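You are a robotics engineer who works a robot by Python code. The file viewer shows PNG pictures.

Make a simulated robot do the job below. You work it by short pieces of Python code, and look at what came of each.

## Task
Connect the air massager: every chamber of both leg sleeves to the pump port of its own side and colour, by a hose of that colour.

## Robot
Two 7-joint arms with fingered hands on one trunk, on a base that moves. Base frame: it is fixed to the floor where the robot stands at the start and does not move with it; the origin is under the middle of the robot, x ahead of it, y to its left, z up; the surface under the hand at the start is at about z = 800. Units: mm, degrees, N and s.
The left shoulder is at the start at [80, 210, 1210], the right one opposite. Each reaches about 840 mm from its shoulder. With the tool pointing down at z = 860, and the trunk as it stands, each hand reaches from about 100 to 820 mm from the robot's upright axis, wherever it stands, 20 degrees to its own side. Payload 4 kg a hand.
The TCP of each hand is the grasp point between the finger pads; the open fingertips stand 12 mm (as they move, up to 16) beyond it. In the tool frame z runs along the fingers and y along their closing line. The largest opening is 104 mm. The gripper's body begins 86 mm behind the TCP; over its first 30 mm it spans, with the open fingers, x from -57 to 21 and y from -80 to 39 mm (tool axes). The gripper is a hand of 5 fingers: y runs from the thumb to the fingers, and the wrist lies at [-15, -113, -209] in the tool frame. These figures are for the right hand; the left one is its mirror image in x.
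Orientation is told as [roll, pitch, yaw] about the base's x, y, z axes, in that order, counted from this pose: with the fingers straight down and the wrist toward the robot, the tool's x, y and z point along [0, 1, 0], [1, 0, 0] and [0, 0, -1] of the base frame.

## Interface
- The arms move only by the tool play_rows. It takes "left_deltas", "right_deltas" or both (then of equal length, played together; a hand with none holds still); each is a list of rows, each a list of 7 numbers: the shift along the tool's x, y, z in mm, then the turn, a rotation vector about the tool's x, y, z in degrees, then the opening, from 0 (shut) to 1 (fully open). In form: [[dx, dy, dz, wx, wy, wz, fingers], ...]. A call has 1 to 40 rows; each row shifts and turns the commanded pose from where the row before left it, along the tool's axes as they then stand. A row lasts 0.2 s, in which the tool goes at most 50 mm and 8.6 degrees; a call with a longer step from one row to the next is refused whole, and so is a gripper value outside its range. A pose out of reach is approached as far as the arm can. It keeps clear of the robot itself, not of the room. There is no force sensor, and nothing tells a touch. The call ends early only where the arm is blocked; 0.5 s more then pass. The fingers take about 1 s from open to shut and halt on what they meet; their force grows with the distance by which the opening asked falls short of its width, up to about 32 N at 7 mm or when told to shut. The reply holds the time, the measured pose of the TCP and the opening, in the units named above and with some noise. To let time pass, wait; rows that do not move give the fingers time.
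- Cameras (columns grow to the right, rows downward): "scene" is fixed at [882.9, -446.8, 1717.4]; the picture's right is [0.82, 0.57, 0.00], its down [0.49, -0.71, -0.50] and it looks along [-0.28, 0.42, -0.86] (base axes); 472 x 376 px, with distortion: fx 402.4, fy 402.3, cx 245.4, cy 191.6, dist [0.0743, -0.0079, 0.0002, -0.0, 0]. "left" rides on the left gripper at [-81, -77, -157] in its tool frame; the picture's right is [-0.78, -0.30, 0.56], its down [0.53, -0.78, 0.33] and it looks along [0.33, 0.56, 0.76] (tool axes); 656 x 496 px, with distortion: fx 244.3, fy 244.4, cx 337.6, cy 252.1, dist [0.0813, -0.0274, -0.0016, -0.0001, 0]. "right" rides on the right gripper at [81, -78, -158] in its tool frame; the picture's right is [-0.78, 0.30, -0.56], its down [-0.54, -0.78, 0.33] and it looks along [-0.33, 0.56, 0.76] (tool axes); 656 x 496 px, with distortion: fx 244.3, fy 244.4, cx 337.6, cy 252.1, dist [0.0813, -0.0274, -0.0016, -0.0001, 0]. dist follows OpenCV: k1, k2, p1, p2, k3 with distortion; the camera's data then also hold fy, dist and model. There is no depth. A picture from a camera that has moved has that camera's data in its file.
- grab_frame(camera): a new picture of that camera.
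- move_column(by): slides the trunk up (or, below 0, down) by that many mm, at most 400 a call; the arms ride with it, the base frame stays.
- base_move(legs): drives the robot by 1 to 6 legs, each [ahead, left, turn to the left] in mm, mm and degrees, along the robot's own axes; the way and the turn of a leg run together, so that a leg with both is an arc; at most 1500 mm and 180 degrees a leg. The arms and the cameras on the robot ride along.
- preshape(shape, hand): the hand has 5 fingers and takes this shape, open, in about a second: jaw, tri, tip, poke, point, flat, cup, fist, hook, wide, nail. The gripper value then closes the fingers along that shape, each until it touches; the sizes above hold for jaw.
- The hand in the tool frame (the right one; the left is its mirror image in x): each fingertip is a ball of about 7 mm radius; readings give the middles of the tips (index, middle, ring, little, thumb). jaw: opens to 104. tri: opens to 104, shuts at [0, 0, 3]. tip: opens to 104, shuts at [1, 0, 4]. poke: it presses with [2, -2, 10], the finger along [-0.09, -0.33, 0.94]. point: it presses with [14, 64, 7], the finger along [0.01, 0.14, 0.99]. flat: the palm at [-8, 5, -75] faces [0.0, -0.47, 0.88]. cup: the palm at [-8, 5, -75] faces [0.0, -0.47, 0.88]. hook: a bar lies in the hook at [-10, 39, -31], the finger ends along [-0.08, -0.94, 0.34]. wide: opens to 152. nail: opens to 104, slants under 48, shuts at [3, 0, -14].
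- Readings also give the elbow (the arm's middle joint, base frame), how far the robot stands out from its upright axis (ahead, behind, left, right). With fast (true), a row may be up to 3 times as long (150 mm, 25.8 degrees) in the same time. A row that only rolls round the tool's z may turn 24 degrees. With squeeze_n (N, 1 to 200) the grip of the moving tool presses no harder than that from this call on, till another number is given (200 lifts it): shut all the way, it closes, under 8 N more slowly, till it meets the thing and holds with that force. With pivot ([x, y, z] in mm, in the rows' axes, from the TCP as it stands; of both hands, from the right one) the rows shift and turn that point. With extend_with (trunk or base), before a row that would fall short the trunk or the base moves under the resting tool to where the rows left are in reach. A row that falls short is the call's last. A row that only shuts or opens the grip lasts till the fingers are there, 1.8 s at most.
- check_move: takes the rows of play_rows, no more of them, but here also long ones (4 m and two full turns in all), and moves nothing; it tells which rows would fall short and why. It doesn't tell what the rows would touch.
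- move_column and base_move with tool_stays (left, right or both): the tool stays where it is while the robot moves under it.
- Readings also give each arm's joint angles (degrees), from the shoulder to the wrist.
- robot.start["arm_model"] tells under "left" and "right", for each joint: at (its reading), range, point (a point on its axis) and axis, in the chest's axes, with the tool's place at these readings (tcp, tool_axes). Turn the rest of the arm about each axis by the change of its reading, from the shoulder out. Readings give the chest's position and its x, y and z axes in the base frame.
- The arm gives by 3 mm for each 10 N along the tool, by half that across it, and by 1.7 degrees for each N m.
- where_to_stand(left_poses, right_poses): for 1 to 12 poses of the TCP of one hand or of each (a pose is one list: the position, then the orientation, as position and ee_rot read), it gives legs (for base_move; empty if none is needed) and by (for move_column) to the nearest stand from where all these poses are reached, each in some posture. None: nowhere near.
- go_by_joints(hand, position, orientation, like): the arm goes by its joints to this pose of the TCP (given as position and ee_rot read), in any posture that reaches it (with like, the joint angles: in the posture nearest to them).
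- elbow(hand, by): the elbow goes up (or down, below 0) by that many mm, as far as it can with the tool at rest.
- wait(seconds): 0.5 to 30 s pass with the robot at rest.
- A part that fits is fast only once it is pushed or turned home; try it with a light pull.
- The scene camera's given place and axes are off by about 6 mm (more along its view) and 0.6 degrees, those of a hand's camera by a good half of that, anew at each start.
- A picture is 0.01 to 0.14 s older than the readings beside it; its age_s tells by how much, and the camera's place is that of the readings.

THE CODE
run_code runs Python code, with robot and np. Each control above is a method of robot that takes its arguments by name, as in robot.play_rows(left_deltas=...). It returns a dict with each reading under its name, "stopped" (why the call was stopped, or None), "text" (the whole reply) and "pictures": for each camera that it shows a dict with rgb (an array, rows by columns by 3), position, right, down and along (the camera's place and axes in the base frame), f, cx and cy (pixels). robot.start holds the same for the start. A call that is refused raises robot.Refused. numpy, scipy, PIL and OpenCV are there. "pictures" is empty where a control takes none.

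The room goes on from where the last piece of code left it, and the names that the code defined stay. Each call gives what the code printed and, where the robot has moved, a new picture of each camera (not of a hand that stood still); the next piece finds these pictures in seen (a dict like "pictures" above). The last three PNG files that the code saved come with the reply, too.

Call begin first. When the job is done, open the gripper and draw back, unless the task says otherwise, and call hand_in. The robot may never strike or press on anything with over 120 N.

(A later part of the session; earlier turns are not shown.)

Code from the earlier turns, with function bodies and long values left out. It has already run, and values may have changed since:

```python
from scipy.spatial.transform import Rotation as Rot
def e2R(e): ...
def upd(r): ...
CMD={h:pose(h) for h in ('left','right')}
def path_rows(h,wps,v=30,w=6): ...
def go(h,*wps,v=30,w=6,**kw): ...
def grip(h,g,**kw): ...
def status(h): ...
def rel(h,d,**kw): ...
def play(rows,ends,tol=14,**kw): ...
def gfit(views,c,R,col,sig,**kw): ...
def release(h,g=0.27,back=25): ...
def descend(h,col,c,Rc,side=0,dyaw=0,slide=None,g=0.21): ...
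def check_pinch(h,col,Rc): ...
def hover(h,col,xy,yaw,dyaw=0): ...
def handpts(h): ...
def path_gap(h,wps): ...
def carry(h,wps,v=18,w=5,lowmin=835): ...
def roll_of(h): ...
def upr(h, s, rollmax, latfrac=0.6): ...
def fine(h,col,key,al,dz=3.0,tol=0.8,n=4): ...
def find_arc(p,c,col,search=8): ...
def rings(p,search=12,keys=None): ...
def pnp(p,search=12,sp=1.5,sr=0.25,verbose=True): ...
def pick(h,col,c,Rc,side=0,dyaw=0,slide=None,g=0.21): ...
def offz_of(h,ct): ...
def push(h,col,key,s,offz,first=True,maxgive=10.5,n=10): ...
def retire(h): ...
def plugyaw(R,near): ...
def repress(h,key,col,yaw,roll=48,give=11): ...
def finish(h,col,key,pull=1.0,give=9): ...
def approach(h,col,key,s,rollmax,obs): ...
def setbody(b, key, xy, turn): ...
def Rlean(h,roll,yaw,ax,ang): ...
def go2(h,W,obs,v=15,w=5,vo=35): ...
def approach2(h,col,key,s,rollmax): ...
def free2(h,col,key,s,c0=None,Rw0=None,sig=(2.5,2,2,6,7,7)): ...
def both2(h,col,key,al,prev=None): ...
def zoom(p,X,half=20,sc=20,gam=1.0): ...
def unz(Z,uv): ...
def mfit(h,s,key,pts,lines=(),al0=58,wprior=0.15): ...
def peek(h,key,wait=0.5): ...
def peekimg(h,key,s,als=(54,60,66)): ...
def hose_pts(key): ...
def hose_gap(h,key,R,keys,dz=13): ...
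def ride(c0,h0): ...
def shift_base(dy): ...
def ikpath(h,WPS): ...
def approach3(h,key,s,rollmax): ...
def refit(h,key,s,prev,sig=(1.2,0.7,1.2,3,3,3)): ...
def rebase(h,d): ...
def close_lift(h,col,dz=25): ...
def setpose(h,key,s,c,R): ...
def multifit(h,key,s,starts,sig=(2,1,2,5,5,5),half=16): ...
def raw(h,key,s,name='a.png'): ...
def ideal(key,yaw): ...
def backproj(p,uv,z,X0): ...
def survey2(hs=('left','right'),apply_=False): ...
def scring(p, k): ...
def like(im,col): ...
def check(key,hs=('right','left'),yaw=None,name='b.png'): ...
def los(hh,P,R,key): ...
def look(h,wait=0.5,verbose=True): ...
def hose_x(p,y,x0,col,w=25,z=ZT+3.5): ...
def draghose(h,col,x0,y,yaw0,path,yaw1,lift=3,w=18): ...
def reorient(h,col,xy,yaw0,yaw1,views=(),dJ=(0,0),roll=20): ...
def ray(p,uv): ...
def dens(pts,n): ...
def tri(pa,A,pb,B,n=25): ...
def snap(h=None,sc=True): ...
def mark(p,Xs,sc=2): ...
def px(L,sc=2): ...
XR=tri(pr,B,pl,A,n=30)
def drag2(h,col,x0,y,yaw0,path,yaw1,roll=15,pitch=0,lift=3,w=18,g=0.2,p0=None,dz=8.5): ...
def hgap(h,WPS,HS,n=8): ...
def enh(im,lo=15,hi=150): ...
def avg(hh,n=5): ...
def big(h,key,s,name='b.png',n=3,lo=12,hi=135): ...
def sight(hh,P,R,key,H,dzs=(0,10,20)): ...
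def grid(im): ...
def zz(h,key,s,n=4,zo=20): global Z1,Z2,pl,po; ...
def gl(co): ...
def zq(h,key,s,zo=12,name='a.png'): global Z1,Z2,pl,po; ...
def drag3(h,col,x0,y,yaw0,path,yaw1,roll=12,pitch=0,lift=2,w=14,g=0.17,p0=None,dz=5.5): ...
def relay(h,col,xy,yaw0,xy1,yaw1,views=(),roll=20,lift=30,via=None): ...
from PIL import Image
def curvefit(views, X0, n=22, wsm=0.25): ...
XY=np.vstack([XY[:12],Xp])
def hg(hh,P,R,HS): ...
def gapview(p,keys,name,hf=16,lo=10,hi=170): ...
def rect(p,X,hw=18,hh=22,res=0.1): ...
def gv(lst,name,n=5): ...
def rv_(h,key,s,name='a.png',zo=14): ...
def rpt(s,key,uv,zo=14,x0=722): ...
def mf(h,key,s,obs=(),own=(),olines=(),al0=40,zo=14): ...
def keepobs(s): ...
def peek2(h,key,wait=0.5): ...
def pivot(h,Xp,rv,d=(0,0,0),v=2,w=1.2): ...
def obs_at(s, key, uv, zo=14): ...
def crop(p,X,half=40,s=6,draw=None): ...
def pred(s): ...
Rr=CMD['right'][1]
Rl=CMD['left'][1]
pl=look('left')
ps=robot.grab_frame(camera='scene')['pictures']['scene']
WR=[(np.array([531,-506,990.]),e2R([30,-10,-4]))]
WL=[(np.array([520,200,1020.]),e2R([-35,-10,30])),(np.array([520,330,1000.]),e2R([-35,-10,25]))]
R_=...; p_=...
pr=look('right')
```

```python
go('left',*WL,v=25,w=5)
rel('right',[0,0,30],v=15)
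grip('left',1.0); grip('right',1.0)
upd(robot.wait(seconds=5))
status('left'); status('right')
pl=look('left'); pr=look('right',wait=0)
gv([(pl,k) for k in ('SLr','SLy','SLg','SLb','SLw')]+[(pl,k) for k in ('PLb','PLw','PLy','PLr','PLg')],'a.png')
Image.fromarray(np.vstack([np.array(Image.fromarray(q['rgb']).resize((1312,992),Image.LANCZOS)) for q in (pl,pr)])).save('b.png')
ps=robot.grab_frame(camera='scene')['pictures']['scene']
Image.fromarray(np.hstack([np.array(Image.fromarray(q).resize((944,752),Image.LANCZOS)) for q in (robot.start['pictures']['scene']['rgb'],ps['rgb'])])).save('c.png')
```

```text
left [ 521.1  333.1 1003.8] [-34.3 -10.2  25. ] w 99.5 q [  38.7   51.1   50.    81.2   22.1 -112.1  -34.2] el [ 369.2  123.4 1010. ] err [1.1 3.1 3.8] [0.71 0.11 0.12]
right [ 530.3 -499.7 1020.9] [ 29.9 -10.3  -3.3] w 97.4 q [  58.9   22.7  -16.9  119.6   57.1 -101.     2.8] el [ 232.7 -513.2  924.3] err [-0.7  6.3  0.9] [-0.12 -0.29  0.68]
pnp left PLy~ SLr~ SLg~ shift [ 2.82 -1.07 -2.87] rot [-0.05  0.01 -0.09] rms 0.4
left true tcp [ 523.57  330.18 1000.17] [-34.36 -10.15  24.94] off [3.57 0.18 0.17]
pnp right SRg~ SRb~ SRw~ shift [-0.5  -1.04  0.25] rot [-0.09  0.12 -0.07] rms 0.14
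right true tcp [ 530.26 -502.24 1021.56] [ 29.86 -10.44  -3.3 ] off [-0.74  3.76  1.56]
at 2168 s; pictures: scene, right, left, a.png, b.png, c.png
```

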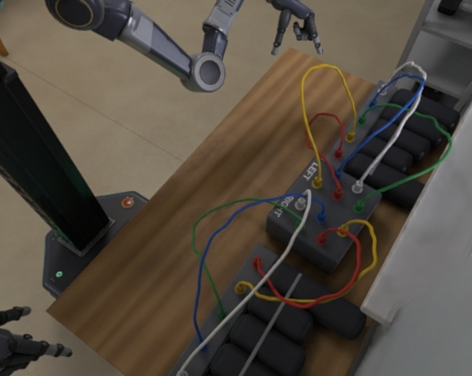

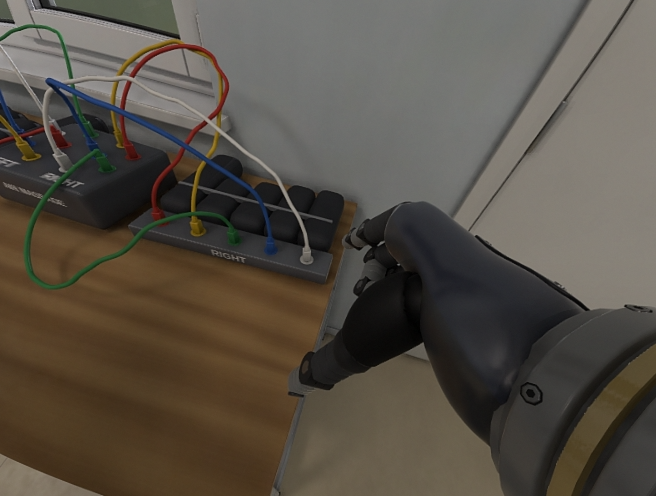

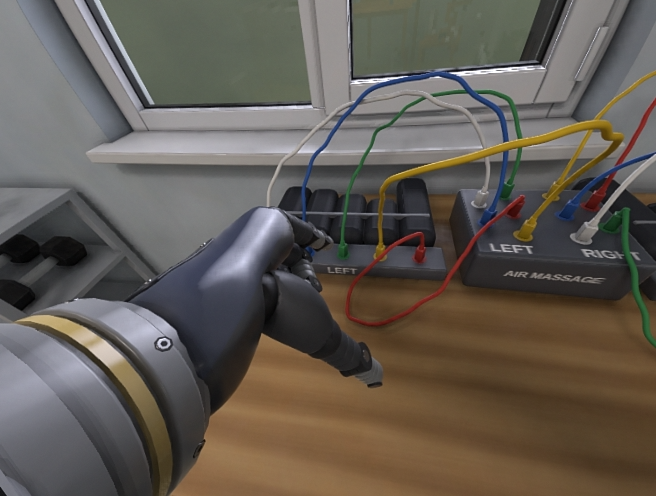

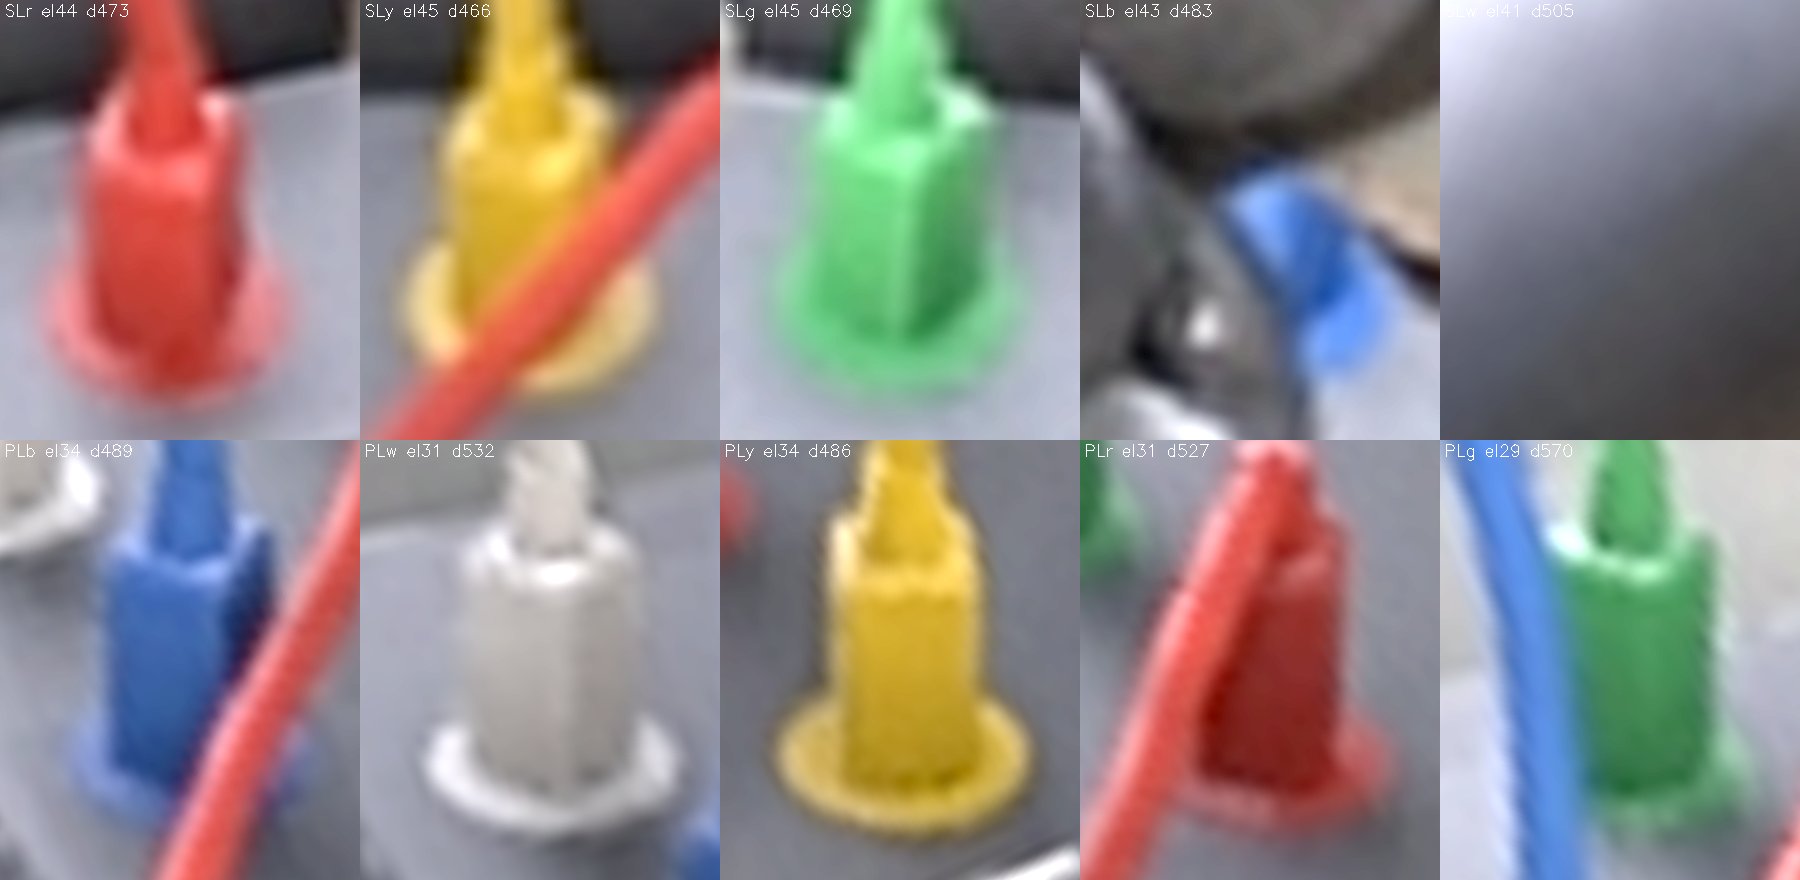

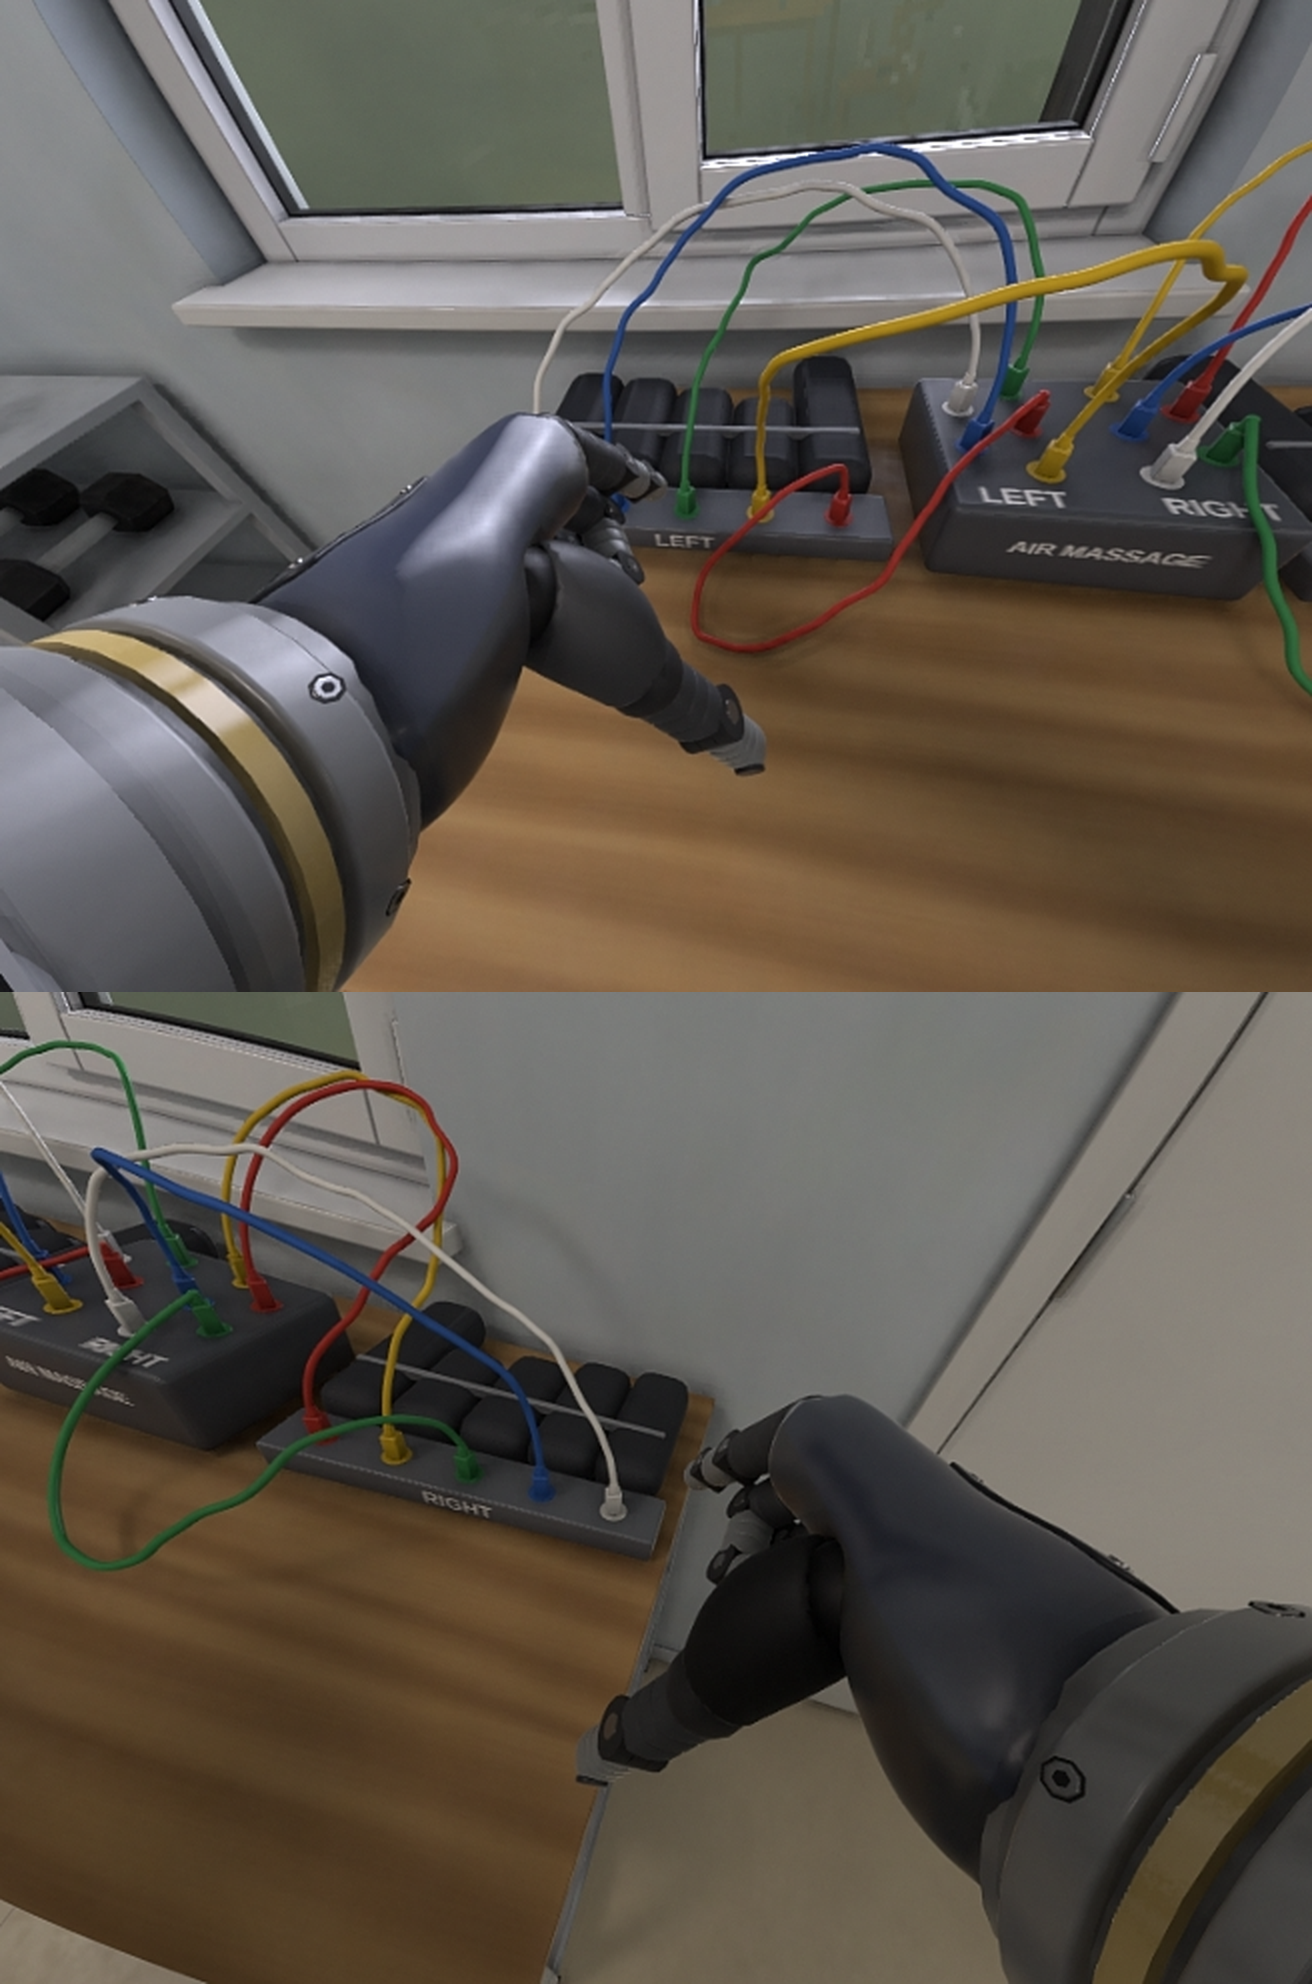

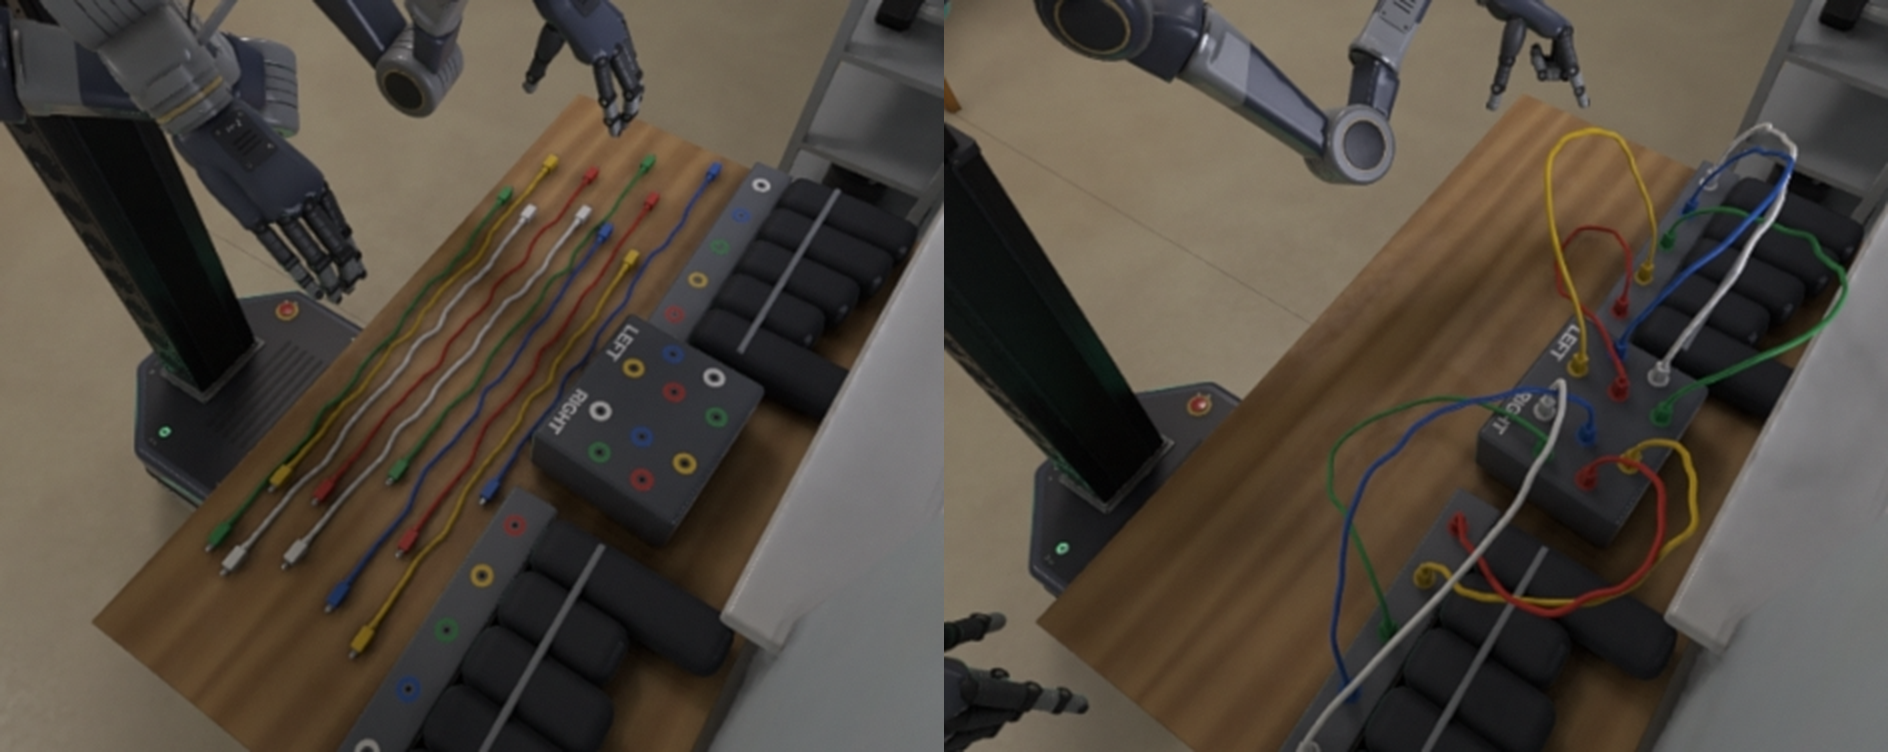

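```python
WL=[(np.array([470,340,1040.]),e2R([-35,-10,48]))]
rows,_=path_rows('left',WL,20,4); t=robot.check_move(left_deltas=[list(map(float,r_)) for r_ in rows])['text']; print(t[:200])
if t.startswith('every row'):
    go('left',*WL,v=20,w=4)
status('left'); pl=look('left')
gv([(pl,k) for k in ('SLr','SLy','SLg','SLb','SLw')],'a.png')
```

```text
every row is in reach
left fingertips at the last pose, as now bent (base frame): [[508.0, 383.0, 1052.0], [438.0, 357.0, 1077.0], [423.0, 368.0, 1074.0], [412.0, 377.0, 1072.0], [432.0, 299.0, 1032.0
left [ 469.6  342.6 1045.1] [-34.6 -10.4  48.1] w 99.5 q [  34.9   49.    54.8  102.5   16.1 -111.6  -20.3] el [ 372.4  106.7 1006.6] err [-0.4  2.6  5.1] [0.56 0.03 0.17]
pnp: no rings
left true tcp [ 469.52  341.32 1044.68] [-34.64 -10.33  48.02] off [-0.48  1.32  4.68]
at 2173 s; pictures: scene, left, a.png
```

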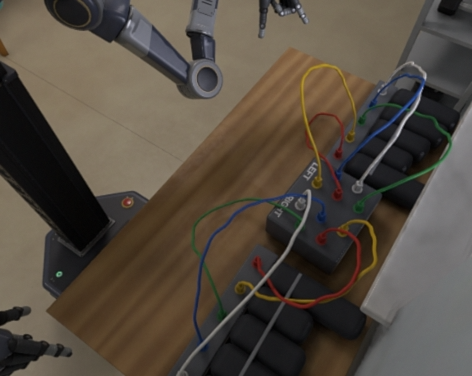

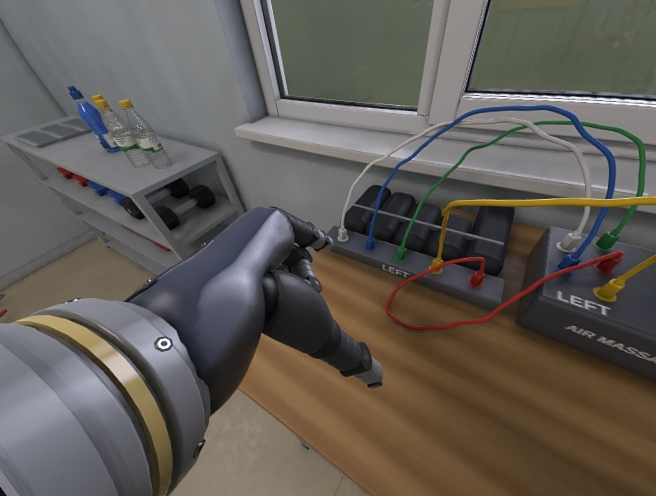

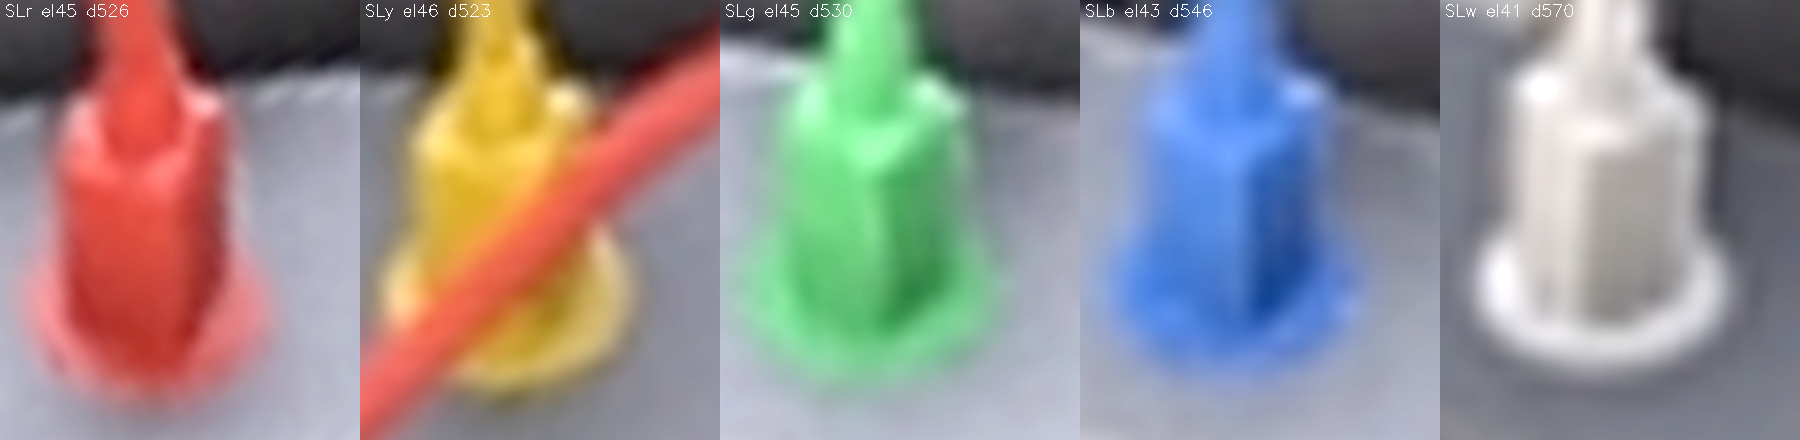

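Request:
hand_in()

```text
Handed in.
```

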